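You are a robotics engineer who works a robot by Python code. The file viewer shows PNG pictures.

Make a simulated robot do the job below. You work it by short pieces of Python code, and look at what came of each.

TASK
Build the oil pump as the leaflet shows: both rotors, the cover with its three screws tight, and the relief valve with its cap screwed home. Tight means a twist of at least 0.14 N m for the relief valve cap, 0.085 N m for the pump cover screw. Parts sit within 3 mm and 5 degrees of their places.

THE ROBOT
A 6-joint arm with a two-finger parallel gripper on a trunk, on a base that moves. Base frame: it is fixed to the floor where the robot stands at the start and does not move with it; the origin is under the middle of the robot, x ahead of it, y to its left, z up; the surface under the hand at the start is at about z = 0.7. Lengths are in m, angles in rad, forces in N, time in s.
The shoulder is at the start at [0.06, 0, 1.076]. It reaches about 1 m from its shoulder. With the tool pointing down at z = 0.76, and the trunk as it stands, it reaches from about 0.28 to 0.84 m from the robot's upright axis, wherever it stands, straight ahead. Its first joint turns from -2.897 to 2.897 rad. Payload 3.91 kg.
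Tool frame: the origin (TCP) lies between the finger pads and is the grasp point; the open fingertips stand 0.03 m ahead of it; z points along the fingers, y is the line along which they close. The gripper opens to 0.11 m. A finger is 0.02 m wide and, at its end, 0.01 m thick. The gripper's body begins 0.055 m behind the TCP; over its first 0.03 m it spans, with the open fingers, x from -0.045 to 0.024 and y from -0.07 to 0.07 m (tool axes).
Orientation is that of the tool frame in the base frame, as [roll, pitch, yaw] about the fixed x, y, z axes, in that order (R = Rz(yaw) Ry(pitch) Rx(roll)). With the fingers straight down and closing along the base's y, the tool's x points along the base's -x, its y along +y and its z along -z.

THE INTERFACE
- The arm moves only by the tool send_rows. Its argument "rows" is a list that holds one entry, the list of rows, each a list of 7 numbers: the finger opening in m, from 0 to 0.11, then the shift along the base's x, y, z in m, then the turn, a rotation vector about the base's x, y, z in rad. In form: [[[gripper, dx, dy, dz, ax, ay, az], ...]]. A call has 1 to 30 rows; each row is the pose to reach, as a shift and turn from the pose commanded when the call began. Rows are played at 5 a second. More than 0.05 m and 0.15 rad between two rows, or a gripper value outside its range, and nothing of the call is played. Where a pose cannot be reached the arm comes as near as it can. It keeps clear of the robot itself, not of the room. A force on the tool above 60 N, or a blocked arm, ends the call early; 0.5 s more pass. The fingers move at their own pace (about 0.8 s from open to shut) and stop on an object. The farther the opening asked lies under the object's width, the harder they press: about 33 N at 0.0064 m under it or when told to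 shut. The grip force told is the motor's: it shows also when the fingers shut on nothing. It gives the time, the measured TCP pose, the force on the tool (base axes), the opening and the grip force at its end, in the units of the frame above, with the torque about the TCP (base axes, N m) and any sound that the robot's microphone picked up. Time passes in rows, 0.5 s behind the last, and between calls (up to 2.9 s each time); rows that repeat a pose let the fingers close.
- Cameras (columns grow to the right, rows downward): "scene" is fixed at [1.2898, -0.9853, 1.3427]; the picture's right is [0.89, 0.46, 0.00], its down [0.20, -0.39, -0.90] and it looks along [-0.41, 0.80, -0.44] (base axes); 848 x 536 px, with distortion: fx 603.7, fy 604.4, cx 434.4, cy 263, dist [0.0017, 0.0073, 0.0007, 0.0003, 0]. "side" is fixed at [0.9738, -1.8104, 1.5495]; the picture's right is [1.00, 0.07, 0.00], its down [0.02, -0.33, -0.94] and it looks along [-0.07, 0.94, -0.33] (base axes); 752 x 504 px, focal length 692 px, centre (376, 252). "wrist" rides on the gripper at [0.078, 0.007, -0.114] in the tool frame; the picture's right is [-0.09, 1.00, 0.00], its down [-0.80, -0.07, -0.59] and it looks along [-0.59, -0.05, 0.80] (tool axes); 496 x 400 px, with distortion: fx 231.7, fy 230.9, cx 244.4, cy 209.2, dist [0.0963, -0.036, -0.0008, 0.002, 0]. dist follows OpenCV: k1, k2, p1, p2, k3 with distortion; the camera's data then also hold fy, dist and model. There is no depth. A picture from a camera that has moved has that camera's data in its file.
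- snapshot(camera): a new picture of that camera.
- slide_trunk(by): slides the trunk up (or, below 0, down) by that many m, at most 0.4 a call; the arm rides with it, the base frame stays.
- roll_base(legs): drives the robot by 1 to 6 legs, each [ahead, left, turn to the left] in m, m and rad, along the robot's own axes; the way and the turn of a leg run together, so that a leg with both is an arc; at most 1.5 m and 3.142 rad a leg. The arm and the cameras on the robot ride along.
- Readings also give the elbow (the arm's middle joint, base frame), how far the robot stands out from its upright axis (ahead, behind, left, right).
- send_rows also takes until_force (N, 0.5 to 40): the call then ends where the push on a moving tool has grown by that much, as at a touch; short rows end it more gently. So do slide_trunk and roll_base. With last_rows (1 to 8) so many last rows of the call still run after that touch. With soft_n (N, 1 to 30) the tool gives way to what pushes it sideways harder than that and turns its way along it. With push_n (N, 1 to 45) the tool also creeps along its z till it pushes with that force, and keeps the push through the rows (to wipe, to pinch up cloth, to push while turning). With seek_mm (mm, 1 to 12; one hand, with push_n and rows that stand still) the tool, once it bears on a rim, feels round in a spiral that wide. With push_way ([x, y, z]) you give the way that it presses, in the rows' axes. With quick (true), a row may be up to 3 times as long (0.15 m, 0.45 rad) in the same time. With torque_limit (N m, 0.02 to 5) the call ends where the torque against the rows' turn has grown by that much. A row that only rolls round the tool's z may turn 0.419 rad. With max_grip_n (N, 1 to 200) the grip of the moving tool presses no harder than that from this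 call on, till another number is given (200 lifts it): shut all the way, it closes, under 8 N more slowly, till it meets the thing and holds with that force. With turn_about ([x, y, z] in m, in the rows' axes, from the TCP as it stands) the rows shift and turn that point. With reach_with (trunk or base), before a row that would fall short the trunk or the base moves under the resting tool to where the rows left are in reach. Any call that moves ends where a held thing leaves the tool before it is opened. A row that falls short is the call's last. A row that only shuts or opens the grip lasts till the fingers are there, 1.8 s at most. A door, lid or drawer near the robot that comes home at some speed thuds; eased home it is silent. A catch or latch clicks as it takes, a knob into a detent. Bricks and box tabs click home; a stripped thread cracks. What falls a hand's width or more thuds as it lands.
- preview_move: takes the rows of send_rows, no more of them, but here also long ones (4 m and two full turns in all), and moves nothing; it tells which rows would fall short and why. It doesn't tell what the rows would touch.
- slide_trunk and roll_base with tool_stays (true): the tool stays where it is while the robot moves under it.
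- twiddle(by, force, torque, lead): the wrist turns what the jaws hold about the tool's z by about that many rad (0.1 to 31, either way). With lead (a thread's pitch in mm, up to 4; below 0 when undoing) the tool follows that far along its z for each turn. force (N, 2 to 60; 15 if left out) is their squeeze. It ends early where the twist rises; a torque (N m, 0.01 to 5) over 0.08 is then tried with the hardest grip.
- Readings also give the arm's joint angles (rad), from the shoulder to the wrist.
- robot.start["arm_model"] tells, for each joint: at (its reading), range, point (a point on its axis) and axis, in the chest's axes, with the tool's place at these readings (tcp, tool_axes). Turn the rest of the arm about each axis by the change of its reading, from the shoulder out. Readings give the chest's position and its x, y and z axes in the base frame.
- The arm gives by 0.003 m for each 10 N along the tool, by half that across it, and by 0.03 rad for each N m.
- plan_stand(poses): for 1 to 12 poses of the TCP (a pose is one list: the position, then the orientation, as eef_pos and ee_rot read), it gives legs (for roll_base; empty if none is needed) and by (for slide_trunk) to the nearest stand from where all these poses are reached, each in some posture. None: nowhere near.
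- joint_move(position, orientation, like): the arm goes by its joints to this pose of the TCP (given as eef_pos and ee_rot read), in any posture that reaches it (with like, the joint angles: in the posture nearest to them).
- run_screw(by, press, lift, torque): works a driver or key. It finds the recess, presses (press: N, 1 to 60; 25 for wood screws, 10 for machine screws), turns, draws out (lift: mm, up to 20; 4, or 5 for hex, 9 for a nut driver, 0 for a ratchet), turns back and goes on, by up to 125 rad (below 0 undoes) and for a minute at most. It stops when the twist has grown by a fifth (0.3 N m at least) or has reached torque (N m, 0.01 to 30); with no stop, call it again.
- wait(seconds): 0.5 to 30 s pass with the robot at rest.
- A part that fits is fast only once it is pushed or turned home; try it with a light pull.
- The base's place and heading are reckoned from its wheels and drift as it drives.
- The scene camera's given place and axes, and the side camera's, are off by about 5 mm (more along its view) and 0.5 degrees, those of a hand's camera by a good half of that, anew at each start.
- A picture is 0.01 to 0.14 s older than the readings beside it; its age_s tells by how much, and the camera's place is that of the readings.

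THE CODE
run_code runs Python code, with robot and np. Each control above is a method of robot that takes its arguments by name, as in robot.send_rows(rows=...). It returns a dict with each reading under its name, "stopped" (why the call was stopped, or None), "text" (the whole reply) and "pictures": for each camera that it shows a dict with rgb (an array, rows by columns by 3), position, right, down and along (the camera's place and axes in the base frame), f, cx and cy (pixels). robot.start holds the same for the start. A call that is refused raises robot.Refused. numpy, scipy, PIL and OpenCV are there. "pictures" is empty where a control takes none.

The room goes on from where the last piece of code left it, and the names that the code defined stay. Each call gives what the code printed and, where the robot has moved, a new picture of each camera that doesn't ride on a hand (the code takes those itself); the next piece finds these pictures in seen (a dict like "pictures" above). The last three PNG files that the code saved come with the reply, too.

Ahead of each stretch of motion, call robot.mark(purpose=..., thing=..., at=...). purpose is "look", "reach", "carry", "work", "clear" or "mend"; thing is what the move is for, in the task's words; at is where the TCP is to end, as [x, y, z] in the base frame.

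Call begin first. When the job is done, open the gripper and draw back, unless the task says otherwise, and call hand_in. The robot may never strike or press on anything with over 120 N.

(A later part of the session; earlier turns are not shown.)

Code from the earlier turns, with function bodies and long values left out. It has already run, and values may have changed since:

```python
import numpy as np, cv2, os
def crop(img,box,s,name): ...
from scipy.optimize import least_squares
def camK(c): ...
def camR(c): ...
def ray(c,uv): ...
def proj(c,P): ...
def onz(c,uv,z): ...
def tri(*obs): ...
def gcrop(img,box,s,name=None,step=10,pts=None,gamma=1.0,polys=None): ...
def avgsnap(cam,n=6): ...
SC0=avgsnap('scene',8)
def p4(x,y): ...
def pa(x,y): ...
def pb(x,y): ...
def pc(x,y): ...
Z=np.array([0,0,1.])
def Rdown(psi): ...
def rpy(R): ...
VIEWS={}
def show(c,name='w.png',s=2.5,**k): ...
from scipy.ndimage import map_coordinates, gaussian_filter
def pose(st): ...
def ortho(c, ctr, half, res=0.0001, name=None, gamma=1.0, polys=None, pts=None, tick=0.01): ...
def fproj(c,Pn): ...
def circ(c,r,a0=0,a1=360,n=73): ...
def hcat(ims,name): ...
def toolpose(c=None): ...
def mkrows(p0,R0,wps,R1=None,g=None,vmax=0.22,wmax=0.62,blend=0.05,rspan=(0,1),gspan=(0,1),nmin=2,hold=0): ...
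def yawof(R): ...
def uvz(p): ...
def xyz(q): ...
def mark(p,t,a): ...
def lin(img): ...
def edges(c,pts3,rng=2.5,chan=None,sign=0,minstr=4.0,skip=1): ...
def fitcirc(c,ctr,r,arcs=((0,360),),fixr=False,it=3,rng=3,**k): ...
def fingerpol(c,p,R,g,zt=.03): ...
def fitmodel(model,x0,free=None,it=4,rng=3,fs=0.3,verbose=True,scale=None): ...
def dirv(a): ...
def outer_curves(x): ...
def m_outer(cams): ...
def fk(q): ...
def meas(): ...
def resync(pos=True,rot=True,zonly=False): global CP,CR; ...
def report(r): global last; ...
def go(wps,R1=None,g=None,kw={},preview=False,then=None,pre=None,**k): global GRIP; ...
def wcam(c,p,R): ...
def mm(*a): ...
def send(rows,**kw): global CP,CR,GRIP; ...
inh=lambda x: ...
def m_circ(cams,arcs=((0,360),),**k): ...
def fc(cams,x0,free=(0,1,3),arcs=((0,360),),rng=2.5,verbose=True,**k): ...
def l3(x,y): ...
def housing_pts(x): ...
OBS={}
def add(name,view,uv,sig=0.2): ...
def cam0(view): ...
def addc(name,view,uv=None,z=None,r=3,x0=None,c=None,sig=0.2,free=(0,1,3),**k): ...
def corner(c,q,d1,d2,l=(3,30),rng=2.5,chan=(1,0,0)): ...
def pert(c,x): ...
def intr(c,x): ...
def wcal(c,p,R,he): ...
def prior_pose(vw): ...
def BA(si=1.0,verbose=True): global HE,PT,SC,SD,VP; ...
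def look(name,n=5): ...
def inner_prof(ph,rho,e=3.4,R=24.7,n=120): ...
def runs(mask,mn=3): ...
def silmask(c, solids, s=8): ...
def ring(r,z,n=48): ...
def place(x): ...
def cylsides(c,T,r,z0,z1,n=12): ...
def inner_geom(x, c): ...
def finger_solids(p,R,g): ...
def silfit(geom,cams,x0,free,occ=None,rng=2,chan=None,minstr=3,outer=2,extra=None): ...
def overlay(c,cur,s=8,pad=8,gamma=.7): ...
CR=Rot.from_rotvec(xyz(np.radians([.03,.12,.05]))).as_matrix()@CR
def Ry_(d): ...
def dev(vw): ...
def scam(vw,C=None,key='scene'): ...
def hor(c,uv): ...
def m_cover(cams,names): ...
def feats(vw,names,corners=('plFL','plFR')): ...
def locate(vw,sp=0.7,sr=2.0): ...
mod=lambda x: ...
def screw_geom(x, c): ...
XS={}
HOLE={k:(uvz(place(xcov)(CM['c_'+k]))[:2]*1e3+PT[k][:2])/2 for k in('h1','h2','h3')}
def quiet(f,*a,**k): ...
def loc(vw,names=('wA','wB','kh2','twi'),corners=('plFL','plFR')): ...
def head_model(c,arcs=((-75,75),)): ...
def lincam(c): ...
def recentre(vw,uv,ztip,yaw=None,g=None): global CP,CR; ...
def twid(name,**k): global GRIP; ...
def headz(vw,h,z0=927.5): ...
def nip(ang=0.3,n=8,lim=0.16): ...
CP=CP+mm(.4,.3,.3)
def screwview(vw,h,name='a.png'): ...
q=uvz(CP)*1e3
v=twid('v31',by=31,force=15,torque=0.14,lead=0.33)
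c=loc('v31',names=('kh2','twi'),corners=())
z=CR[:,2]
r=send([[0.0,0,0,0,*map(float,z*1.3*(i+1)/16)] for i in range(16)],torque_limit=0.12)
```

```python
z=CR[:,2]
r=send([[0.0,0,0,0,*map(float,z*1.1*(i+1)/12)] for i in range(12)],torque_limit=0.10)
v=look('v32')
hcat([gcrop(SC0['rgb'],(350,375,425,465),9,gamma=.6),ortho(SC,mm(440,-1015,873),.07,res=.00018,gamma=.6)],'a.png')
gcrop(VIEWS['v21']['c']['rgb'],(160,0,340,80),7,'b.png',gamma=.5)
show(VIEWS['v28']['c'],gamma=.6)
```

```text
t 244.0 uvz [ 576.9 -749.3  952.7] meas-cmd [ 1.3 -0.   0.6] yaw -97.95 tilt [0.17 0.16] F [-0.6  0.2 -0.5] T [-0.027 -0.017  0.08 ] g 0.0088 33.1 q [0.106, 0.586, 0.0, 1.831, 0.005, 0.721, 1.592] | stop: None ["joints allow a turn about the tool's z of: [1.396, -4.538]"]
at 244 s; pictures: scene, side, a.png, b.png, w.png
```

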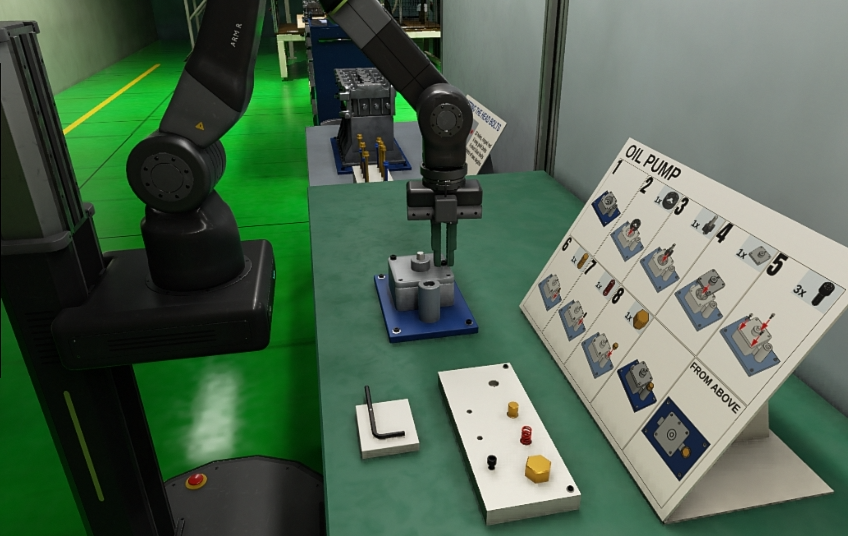

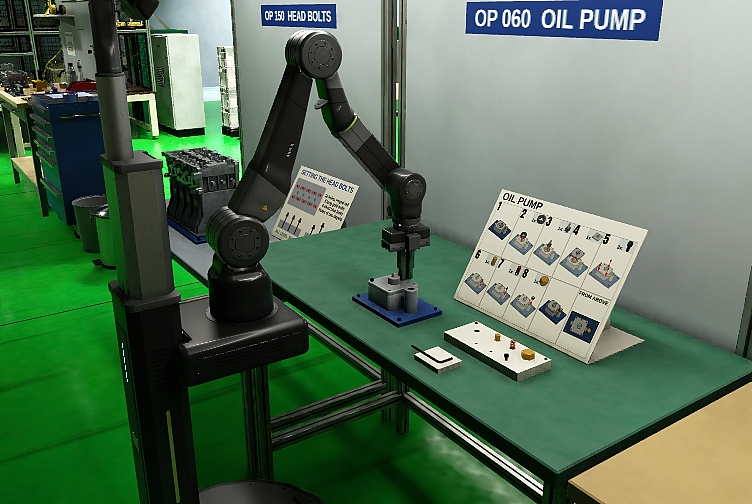

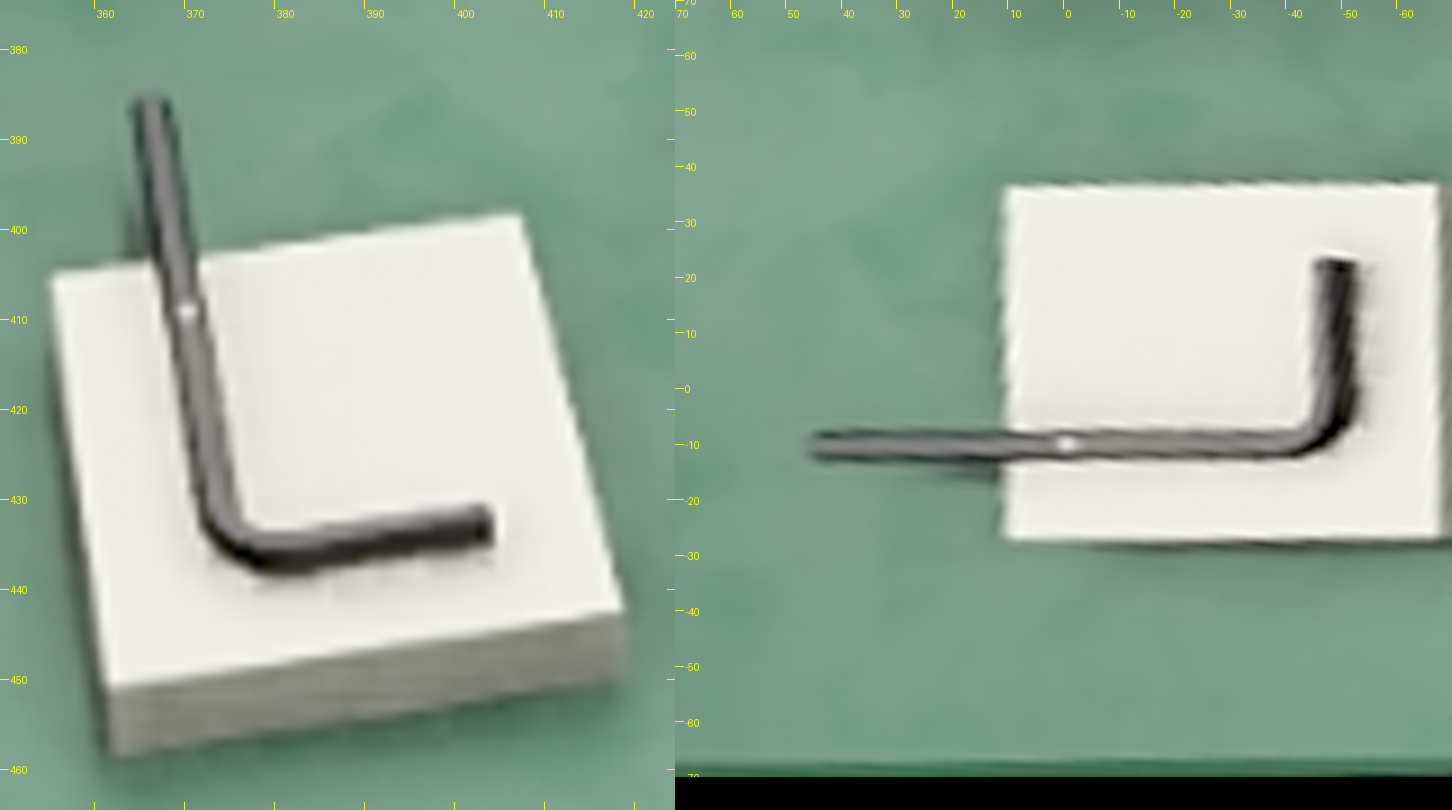

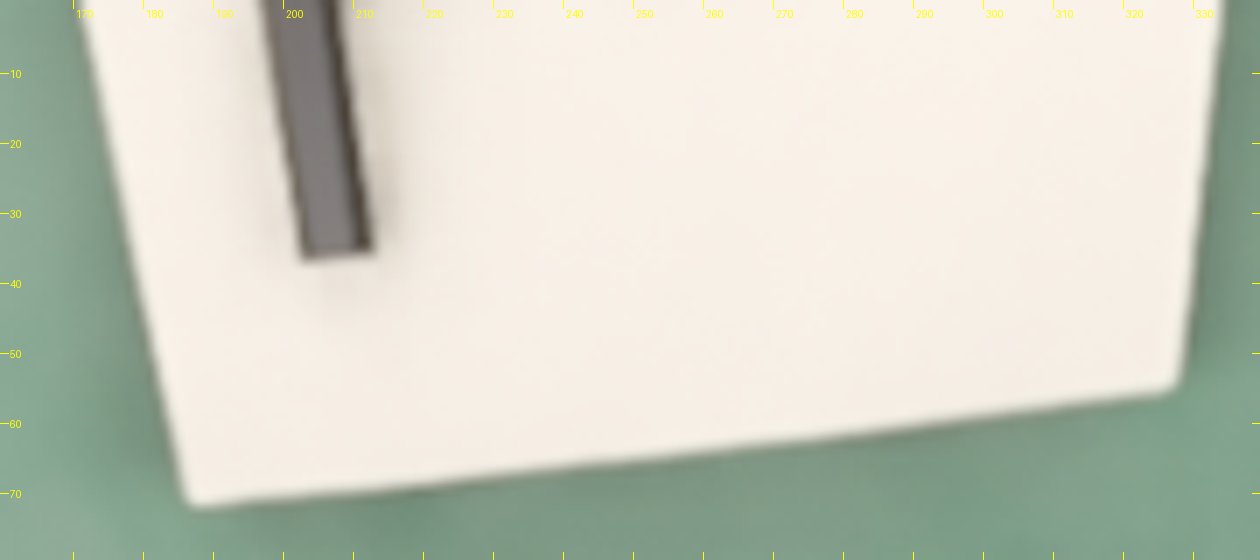

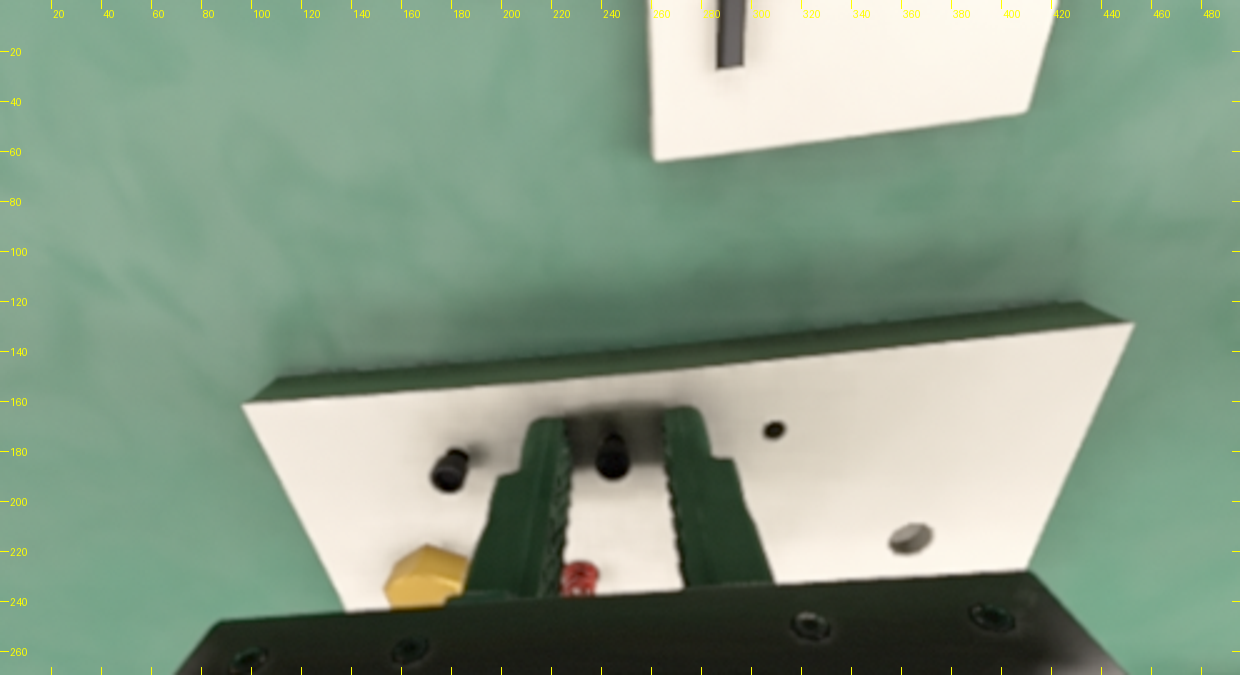

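```python
mark('clear','pump cover screw',CP+0.035*Z)
send([[0.017,0,0,0,0,0,0]])
CP=CP+mm(.5,0,.2)
mark('reach','pump cover screw',mm(543,-1140,912))
go([CP+0.032*Z,mm(574,-812,982)],Ry_(-85),g=0.02,blend=0.02,rspan=(.3,1),gspan=(.4,1),vmax=0.15)
v=look('v33',10); c=loc('v33',names=('kh2','kd1','kd2','twi'),corners=()); show(c)
def sock(vw,h,gam=.45):
    return ortho(VIEWS[vw]['c'],mm(*HOLE[h],926.3),.007,res=.00003,gamma=gam,tick=.002)
hcat([sock('v33','h3'),sock('v29','h1'),sock('v30','h1')],'a.png')
hcat([sock('v33','h1'),sock('v31','h1'),sock('v27','h1')],'b.png')
```

```text
t 244.7 uvz [ 576.9 -749.7  953.3] meas-cmd [ 1.3 -0.4  1.1] yaw -97.92 tilt [0.42 0.14] F [ 0.7  0.4 -0.3] T [ 0.031 -0.025  0.02 ] g 0.0166 0.1 q [0.106, 0.585, 0.0, 1.833, 0.005, 0.717, 1.592] | stop: None ['mean force: [0.24, 0.13, -1.09]', "joints allow a turn about the tool's z of: [1.396, -4.538]"]
t 246.4 uvz [ 574.1 -812.1  982.8] meas-cmd [ 0.1 -0.1  0.8] yaw -84.91 tilt [-0.3  -0.17] F [-0.1 -0.2 -1. ] T [ 0.009 -0.02   0.01 ] g 0.0199 0.1 q [0.255, 0.557, 0.0, 1.752, -0.005, 0.836, 1.223] | stop: None ["joints allow a turn about the tool's z of: [1.745, -4.189]"]
cost 45.9 v33 true-cmd [-0.1  -0.28  2.79] [-0.06  0.17 -0.1 ]
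TCP [ 573.9  -812.28  984.79] tips [ 573.81 -812.31  954.79] tilt [-0.17 -0.06]
at 246 s; pictures: scene, side, w.png, a.png, b.png
```

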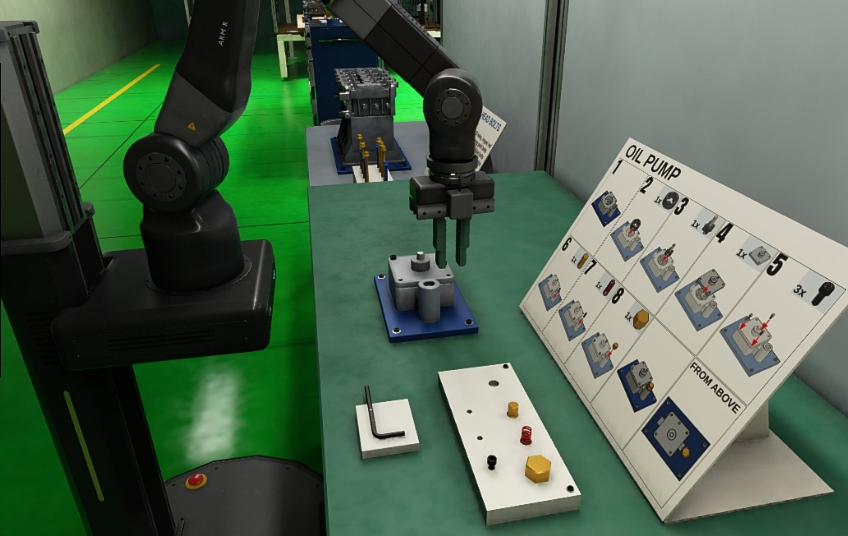

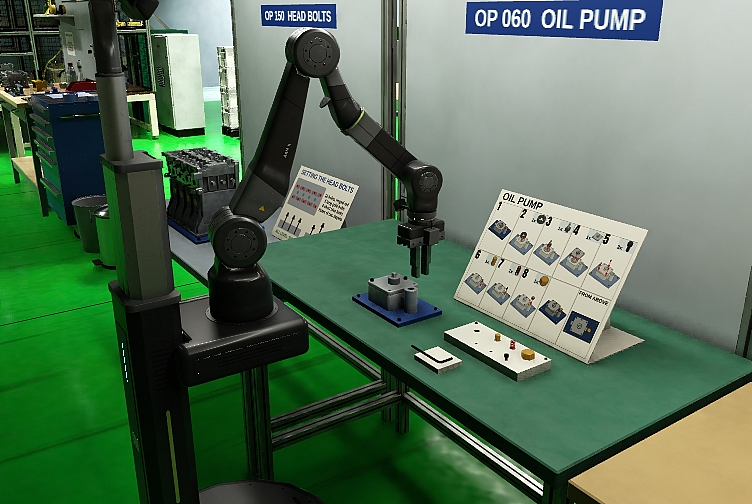

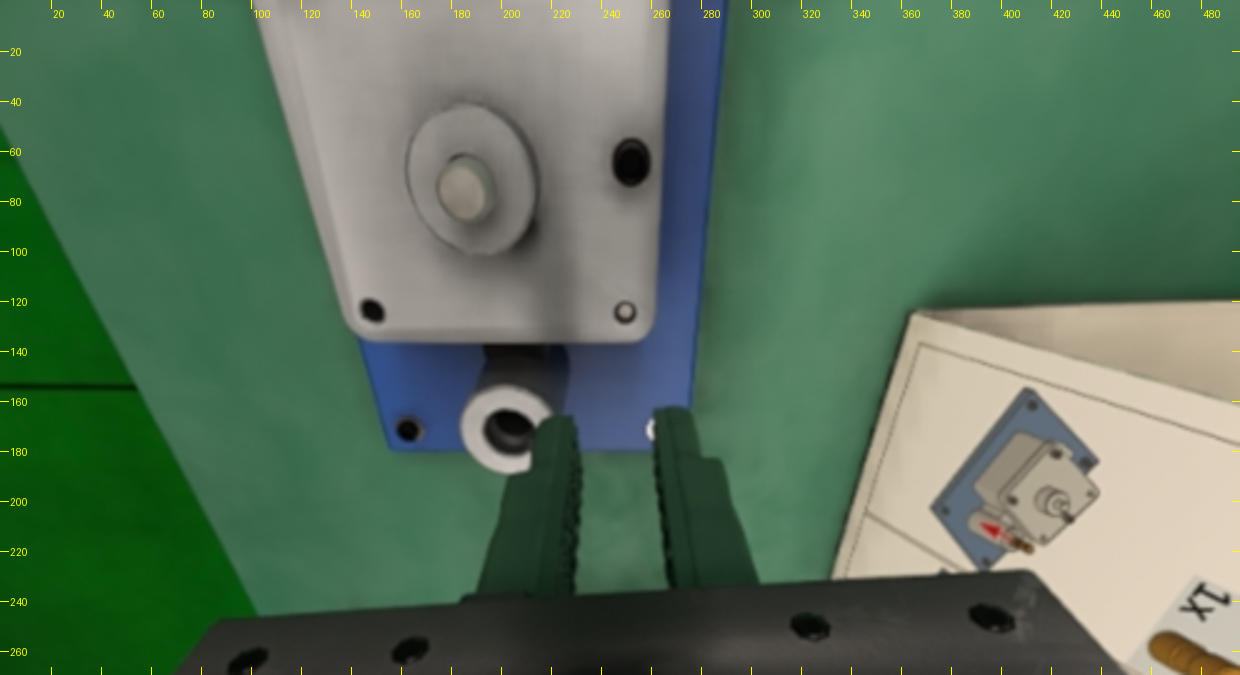

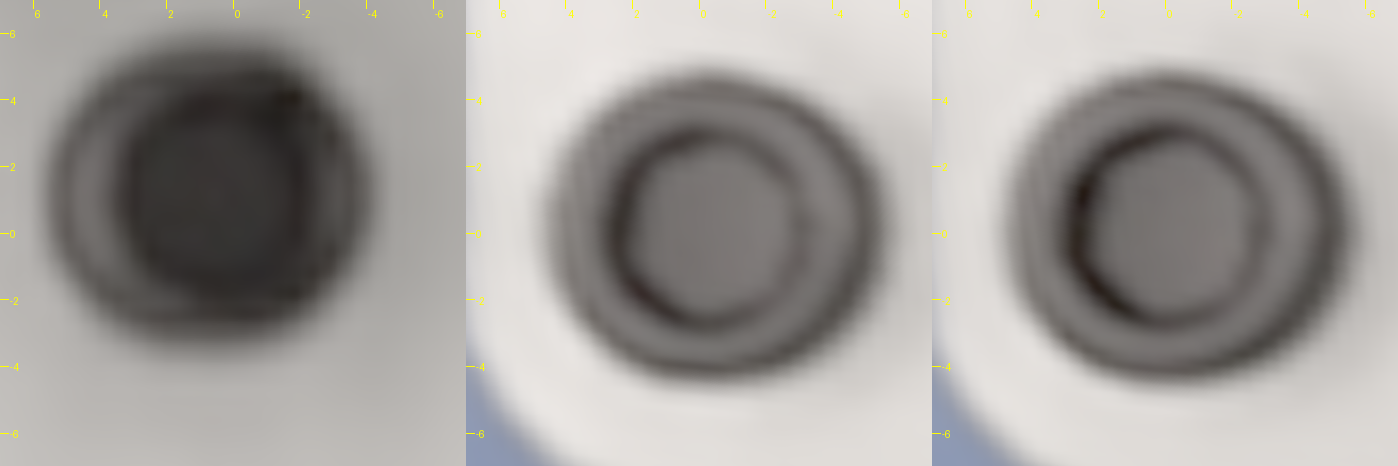

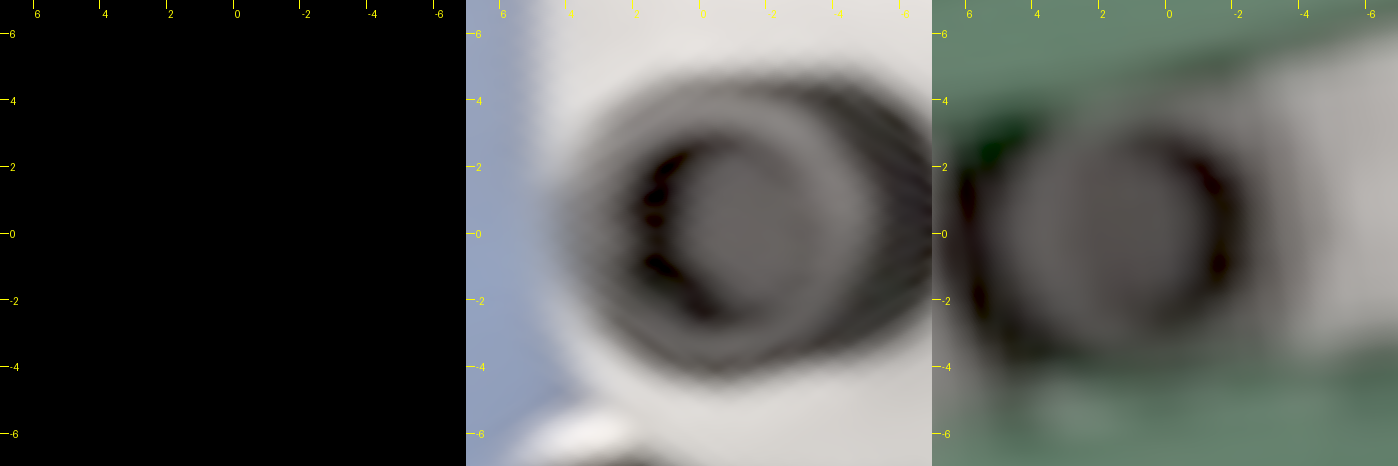

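```python
tgt=mm(543.2,-1140.1,912)
mark('reach','pump cover screw',tgt)
go([mm(543.2,-1140.1,972),tgt],Ry_(0),g=0.026,blend=0.035,gspan=(.1,.7),rspan=(0,.8),vmax=0.18)
v=look('v34'); c=loc('v34',names=(),corners=('trFR',))
x_=fitmodel(head_model(lincam(c),((-75,75),)),[*XS['s3'][:3],4.25],free=[0,1],rng=2)
show(c)
for k in ('kd1','twi','kd2'): OBS.pop((k,'v33'),None)
locate('v33')
def hexphase(vw,h,z=926.3,ctr=None):
    c=VIEWS[vw]['c']; img=np.clip(c['rgb'].mean(2),0,255)**0.6
    ang=np.arange(0,360,5); rr=np.arange(1.6,3.9,0.05); ct=np.array([*HOLE[h],z]) if ctr is None else np.array([*ctr,z])
    for it in range(3):
        Pw=np.array([[mm(ct+[r*np.cos(np.radians(a)),r*np.sin(np.radians(a)),0]) for r in rr] for a in ang])
        uv=fproj(c,Pw); pr=map_coordinates(img,[uv[...,1],uv[...,0]],order=3)
        rm=rr[np.argmin(pr,1)]; a=np.radians(ang)
        A=np.c_[np.ones(len(a)),np.cos(a),np.sin(a),np.cos(2*a),np.sin(2*a),np.cos(6*a),np.sin(6*a)]
        k=least_squares(lambda k:A@k-rm,np.r_[2.8,np.zeros(6)],loss='cauchy',f_scale=.15).x; ct[:2]+=k[1:3]
    print(vw,h,'r',k[0].round(2),'ctr',ct[:2].round(2),'amp',np.hypot(k[5],k[6]).round(3),'corner dir',(np.degrees(np.arctan2(k[6],k[5]))/6).round(1))
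for vw in ('v29','v30','v31'): hexphase(vw,'h1')
hexphase('v33','h3')
def sock(vw,h,gam=.45):
    c=dict(VIEWS[vw]['c']); uv=fproj(c,mm(*HOLE[h],926.3)).astype(int); m=c['rgb'][uv[1]-2:uv[1]+3,uv[0]-2:uv[0]+3].mean()
    c['rgb']=np.repeat(c['rgb'].mean(2,keepdims=True),3,2)*110/max(m,3)
    return ortho(c,mm(*HOLE[h],926.3),.007,res=.00003,gamma=1,tick=.002)
hcat([sock('v33','h3'),sock('v29','h1'),sock('v30','h1')],'a.png')
```

```text
t 250.6 uvz [  544.  -1140.2   910.5] meas-cmd [ 0.8 -0.1 -1.5] yaw 0.09 tilt [ 0.1  -0.14] F [0.1 1.1 0. ] T [-0.006 -0.008 -0.04 ] g 0.026 0.0 q [0.836, 0.991, 0.0, 1.145, 0.0, 0.998, -0.846] | stop: None ["joints allow a turn about the tool's z of: [3.84, -2.094]"]
cost 3.1 v34 true-cmd [ 0.71 -1.05 -0.35] [-0.11 -0.06  0.07]
TCP [  543.91 -1141.15   911.65] tips [  543.94 -1141.21   881.65] tilt [ 0.06 -0.11]
fit [  542.99 -1139.66   891.95     4.25] n 14 med 0.084 sd [0.1  0.12]
cost 9.7 v33 true-cmd [-0.81 -1.71  1.31] [-0.13  0.22  0.12]
v29 h1 r 2.78 ctr [ 500.79 -713.59] amp 0.03 corner dir -9.1
v30 h1 r 2.78 ctr [ 500.84 -713.39] amp 0.042 corner dir -10.3
v31 h1 r 2.35 ctr [ 500.77 -714.12] amp 0.033 corner dir -8.8
v33 h3 r 2.51 ctr [ 576.22 -750.63] amp 0.027 corner dir 16.2
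at 251 s; pictures: scene, side, w.png, a.png
```

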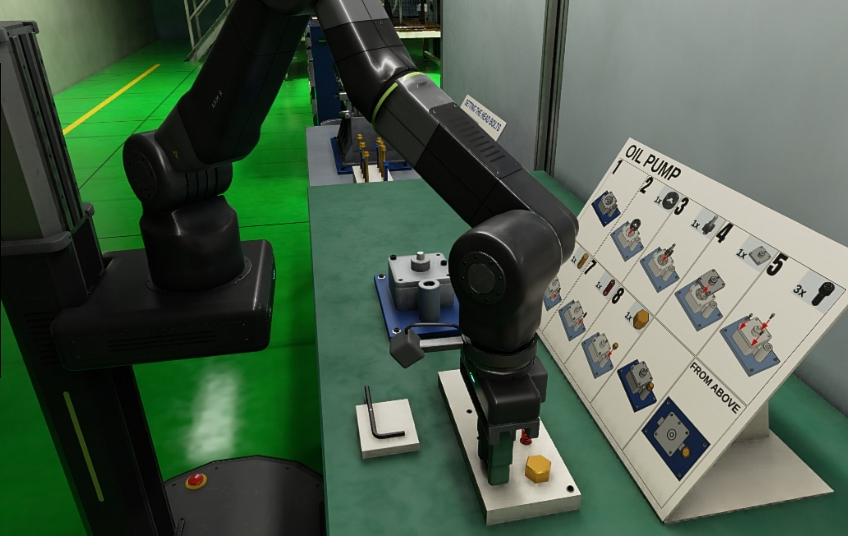

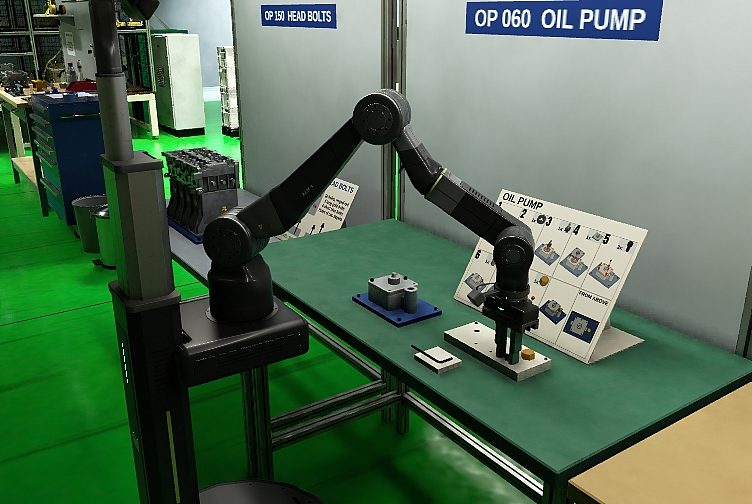

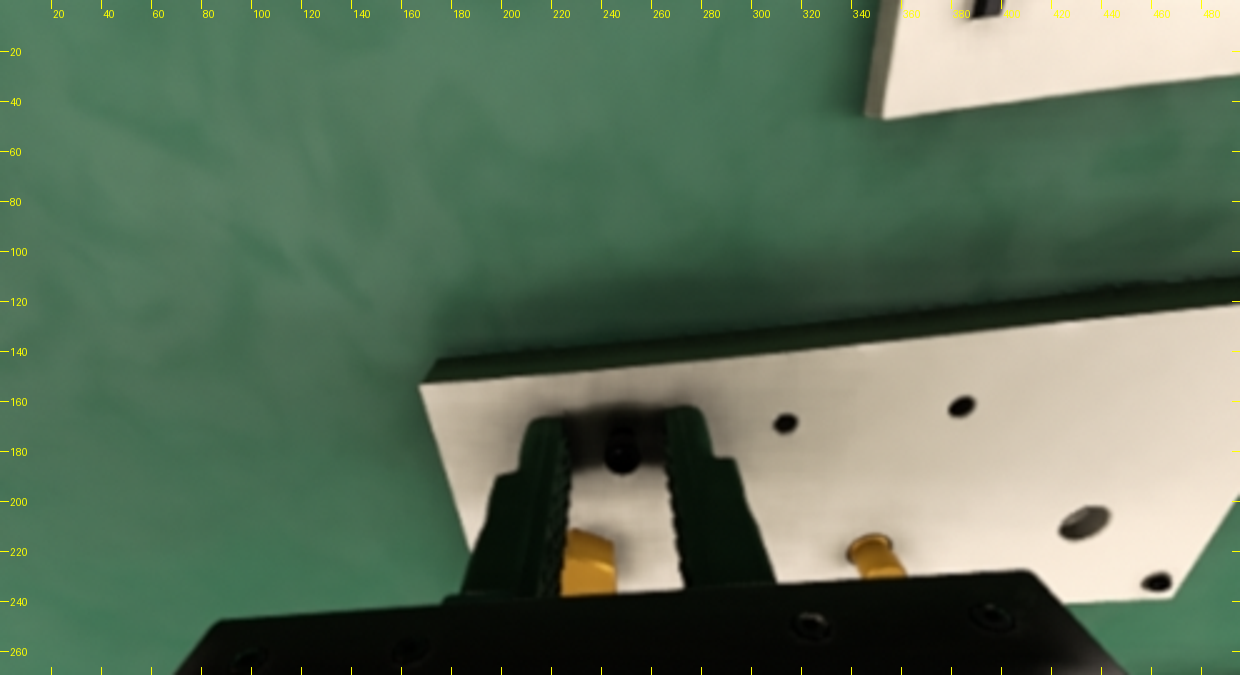

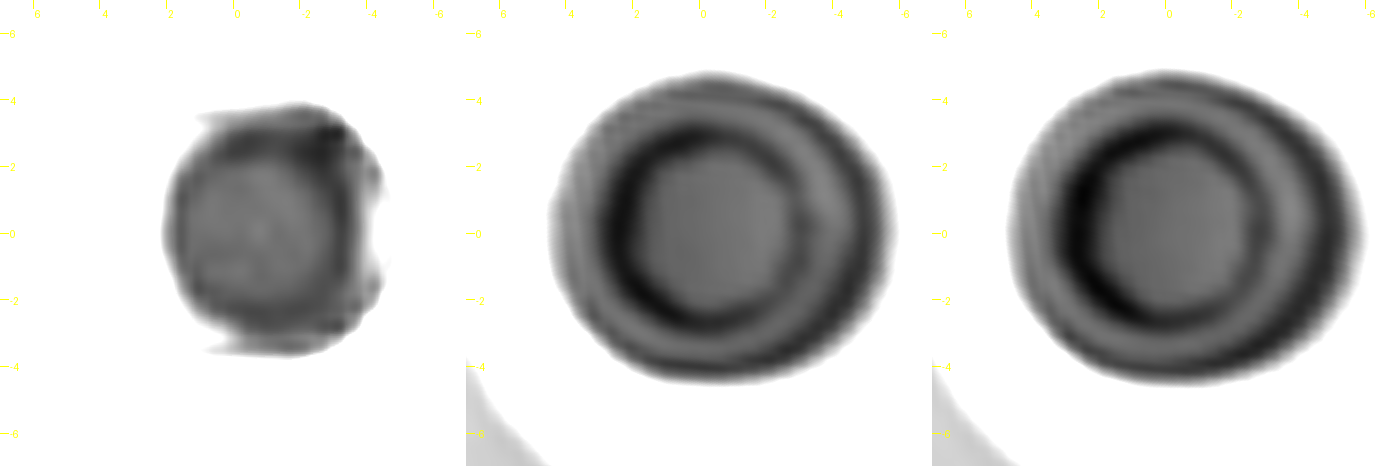

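```python
d=mm(-.8,1.4,0); send([[0.0,*map(float,d),0,0,0]])
h=HOLE['h2']
mark('carry','pump cover screw',mm(*h,953))
go([CP+0.075*Z,mm(h[0]+.6,h[1]+.5,990),mm(h[0]+.6,h[1]+.5,966)],Ry_(0),vmax=0.17,blend=0.04)
v=look('v35'); c=loc('v35',names=('wA','wB','twi')); show(c)
screwview('v35','h2')
```

```text
t 251.3 uvz [  543.8 -1140.1   911.6] meas-cmd [ 1.4 -1.4 -0.4] yaw 0.1 tilt [ 0.1  -0.09] F [-1.1 -0.4 -0.4] T [-0.008  0.006  0.02 ] g 0.0083 32.8 q [0.836, 0.99, 0.0, 1.15, -0.002, 0.998, -0.846] | stop: None ["joints allow a turn about the tool's z of: [3.84, -2.094]"]
t 254.8 uvz [ 501.4 -786.9  966.7] meas-cmd [-0.4  0.   0.7] yaw 0.1 tilt [ 0.06 -0.09] F [ 0.7 -0.1 -0.5] T [-0.025 -0.031  0.02 ] g 0.0083 32.9 q [0.237, 0.468, 0.0, 1.986, -0.003, 0.686, -0.246] | stop: None ["joints allow a turn about the tool's z of: [3.142, -2.618]"]
cost 13.9 v35 true-cmd [0.19 0.78 0.69] [-0.19  0.    0.16]
TCP [ 502.06 -786.14  966.69] tips [ 502.06 -786.24  936.69] tilt [-0.   -0.19]
fit [ 501.46 -786.4   947.69    4.25] n 14 med 0.063 sd [0.09 0.13]
hole [ 501.2689 -787.4286]
at 255 s; pictures: scene, side, w.png, a.png
```

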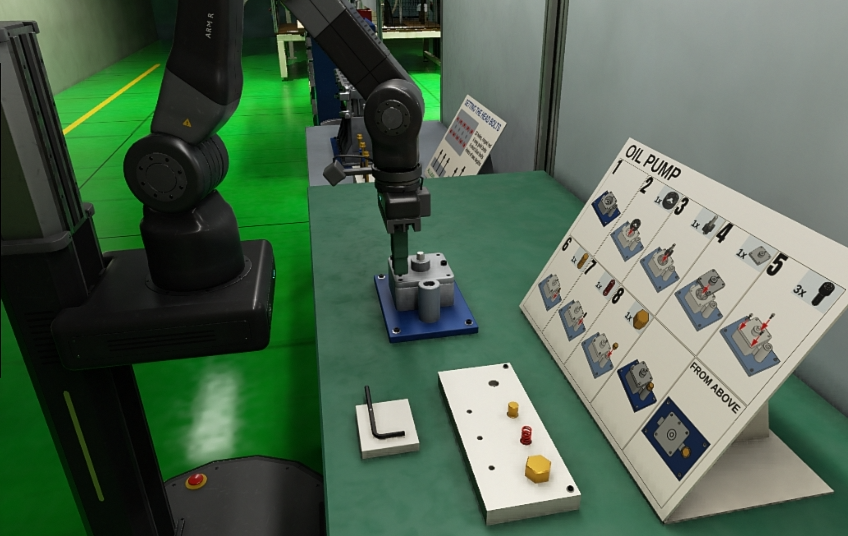

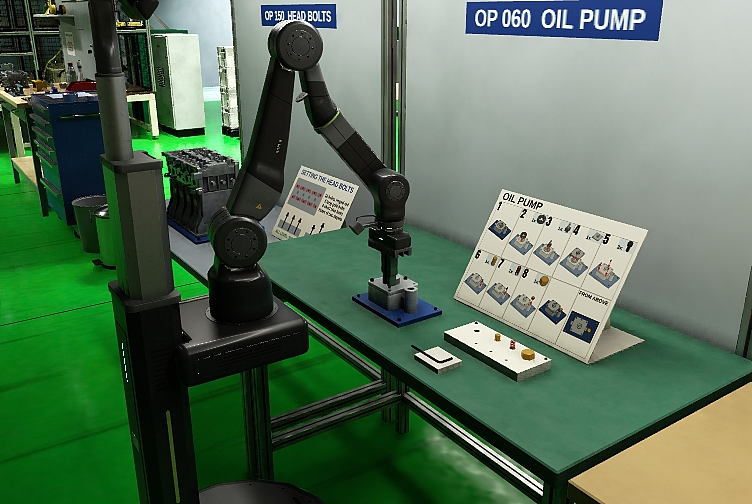

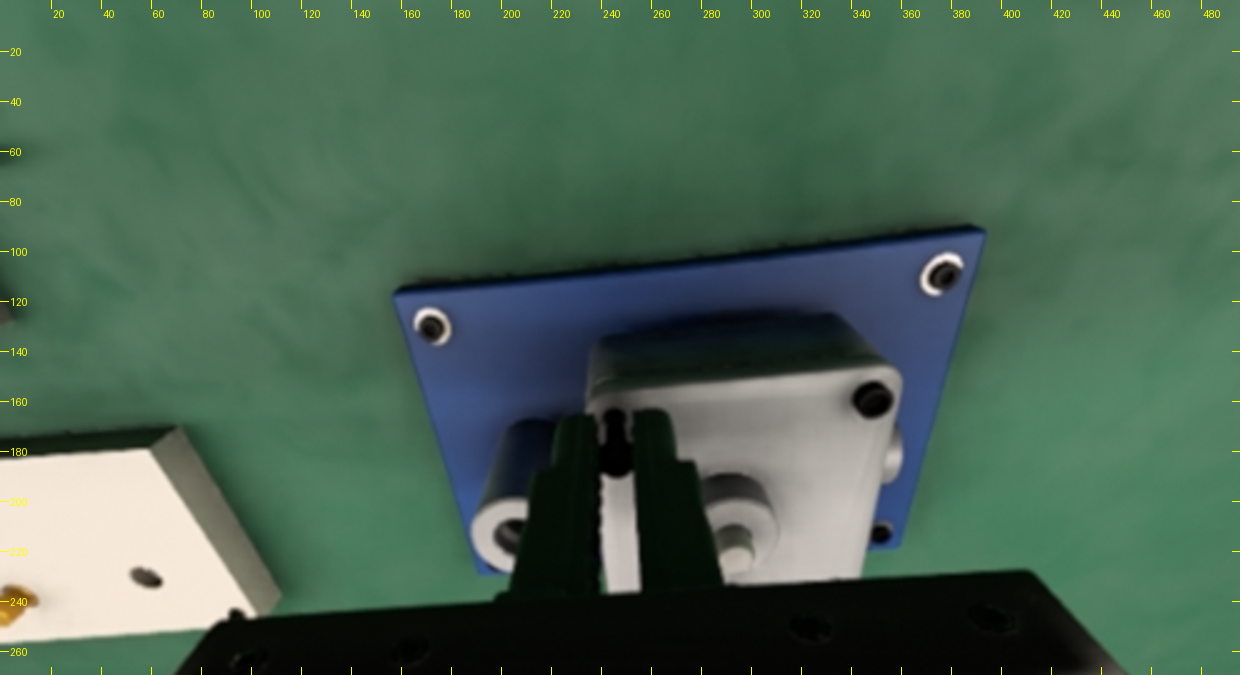

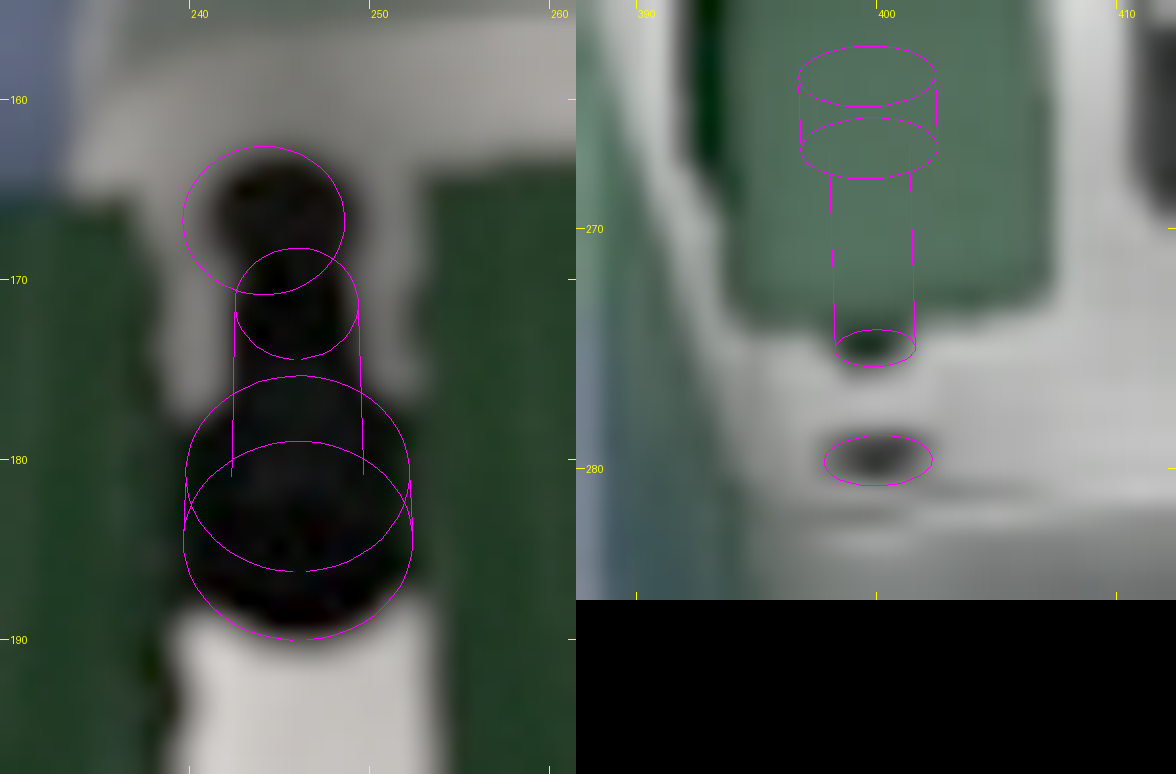

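```python
q=uvz(CP)*1e3
r=go([mm(q[0]-.2,q[1]-.5,962),mm(q[0]-.5,q[1]-.6,953.5)],vmax=0.014,blend=0.001,kw=dict(until_force=4))
if not r['stopped']:
    send([[0.017,0,0,0,0,0,0]])
v=look('v36'); c=loc('v36',names=('wA','wB')); x_=headz('v36','h2',931)
i0=gcrop(c['rgb'],(215,145,275,215),8,gamma=.5,polys=[fproj(c,circ(mm(*HOLE['h2'],z),.00425)) for z in (921.3,930.5)]); i0.save('a.png')
off=uvz(VP['v36'][0])[:2]*1e3-HOLE['h2']
if not r['stopped'] and abs(x_[2]-930.5)<1.5 and np.linalg.norm(off)<1.0:
    mark('work','pump cover screw',mm(*HOLE['h2'],952.3))
    v=twid('v37',by=31,force=15,torque=0.14,lead=0.3)
    c=loc('v37',names=('wA','wB'),corners=()); show(c); headz('v37','h2',927.5)
    hcat([i0,gcrop(c['rgb'],(215,145,275,215),8,gamma=.5,polys=[fproj(c,circ(mm(*HOLE['h2'],z),.00425)) for z in (921.3,926.4)])],'a.png')
```

```text
t 256.5 uvz [ 502.6 -787.6  959.8] meas-cmd [ 1.2 -0.1  6.3] yaw 0.13 tilt [ 0.09 -0.1 ] F [ 0.2 -0.5 -0.7] T [-0.005  0.042 -0.03 ] g 0.0083 33.3 q [0.241, 0.487, 0.0, 1.99, -0.003, 0.663, -0.25] | stop: stopped in row 6: the force on the tool changed by as much as was asked; the commanded pose now lies on the row's line, as far along as the tool got ["joints allow a turn about the tool's z of: [3.142, -2.618]", "stopped in row 6: the force on the tool changed by as much as was asked; the commanded pose now lies on the row's line, as far along as the tool got"]
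cost 5.8 v36 true-cmd [-0.74 -0.15 -0.42] [-0.01  0.02  0.01]
TCP [ 501.81 -787.79  959.42] tips [ 501.85 -787.85  929.42] tilt [ 0.06 -0.11]
fit [ 501.27 -787.43  931.23    4.25] n 10 med 0.253 sd [0.26]
at 257 s; pictures: scene, side, a.png
```

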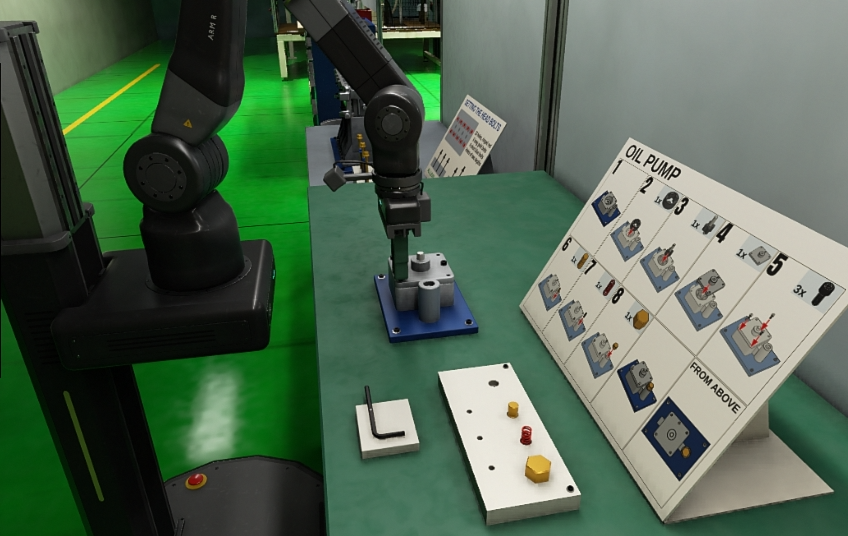

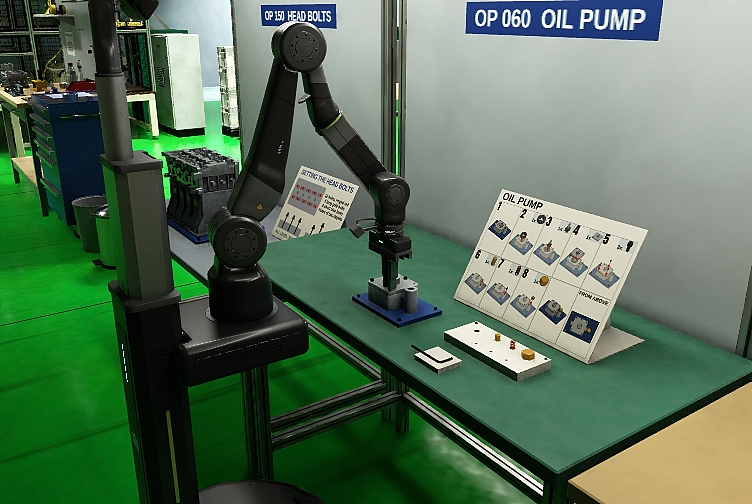

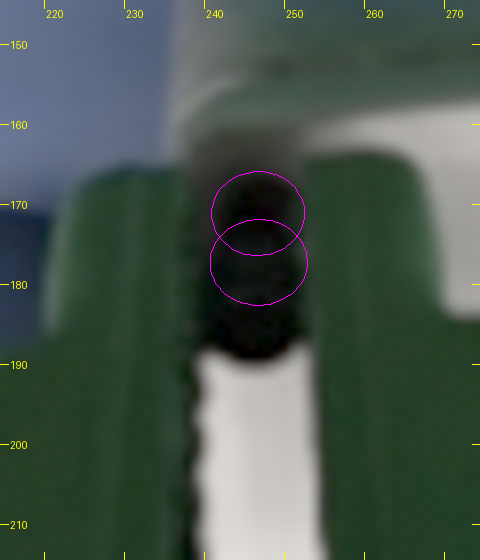

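```python
mark('carry','pump cover screw',mm(*HOLE['h2'],954))
q=uvz(CP)*1e3
r=go([mm(q[0]-.05,q[1]+.7,q[2]+.3),mm(q[0]-.3,q[1]+.7,954.3)],vmax=0.008,blend=0.0003,kw=dict(until_force=4))
if not r['stopped']:
    send([[0.017,0,0,0,0,0,0]])
v=look('v36b'); c=loc('v36b',names=('wA','wB')); x_=headz('v36b','h2',931)
i0=gcrop(c['rgb'],(215,145,275,215),8,gamma=.5,polys=[fproj(c,circ(mm(*HOLE['h2'],z),.00425)) for z in (921.3,930.5)]); i0.save('a.png')
off=uvz(VP['v36b'][0])[:2]*1e3-HOLE['h2']
if not r['stopped'] and abs(x_[2]-930.5)<1.5 and np.linalg.norm(off)<1.0:
    mark('work','pump cover screw',mm(*HOLE['h2'],952.3))
    v=twid('v37',by=31,force=15,torque=0.14,lead=0.3)
    c=loc('v37',names=('wA','wB'),corners=()); show(c); headz('v37','h2',927.5)
    hcat([i0,gcrop(c['rgb'],(215,145,275,215),8,gamma=.5,polys=[fproj(c,circ(mm(*HOLE['h2'],z),.00425)) for z in (921.3,926.4)])],'a.png')
```

```text
t 258.5 uvz [ 501.1 -786.1  955.1] meas-cmd [-1.2  0.8  0.8] yaw 0.07 tilt [ 0.08 -0.09] F [-0.4 -0.  -0.3] T [-0.026  0.047  0.03 ] g 0.0083 32.8 q [0.239, 0.499, 0.0, 1.995, -0.003, 0.646, -0.25] | stop: None ["joints allow a turn about the tool's z of: [3.142, -2.618]"]
t 259.3 uvz [ 500.6 -786.3  954.6] meas-cmd [-1.7  0.6  0.3] yaw 0.06 tilt [ 0.03 -0.08] F [-1.1  0.1 -0.3] T [0.   0.   0.02] g 0.0172 0.2 q [0.241, 0.499, 0.0, 1.997, -0.002, 0.646, -0.25] | stop: None ['mean force: [0.15, 0.38, 0.33]', "joints allow a turn about the tool's z of: [3.142, -2.618]"]
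cost 3.5 v36b true-cmd [-1.67 -0.22 -0.47] [-0.03  0.05 -0.03]
TCP [ 500.59 -787.16  953.83] tips [ 500.61 -787.23  923.83] tilt [ 0.03 -0.13]
fit [ 501.27 -787.43  930.8     4.25] n 14 med 0.223 sd [0.19]
t 318.9 uvz [ 502.4 -787.   954.4] meas-cmd [ 0.2 -0.1  0.1] yaw -161.61 tilt [0.44 0.98] F [-0.9  0.  -0.5] T [-0.034 -0.011  0.04 ] g 0.0156 0.0 q [0.251, 0.503, 0.0, 1.986, 0.03, 0.651, 2.536] | stop: None ['mean force: [0.45, 0.59, -1.02]', 'fingers rolled: 24.784', 'strokes: 11']
cost 4.7 v37 true-cmd [-1.06 -0.5  -0.7 ] [-0.05  0.03 -0.01]
TCP [ 501.36 -787.55  953.75] tips [ 501.57 -787.06  923.75] tilt [0.41 0.93]
fit [ 501.27 -787.43  926.68    4.25] n 10 med 0.254 sd [0.27]
at 319 s; pictures: scene, side, w.png, a.png
```

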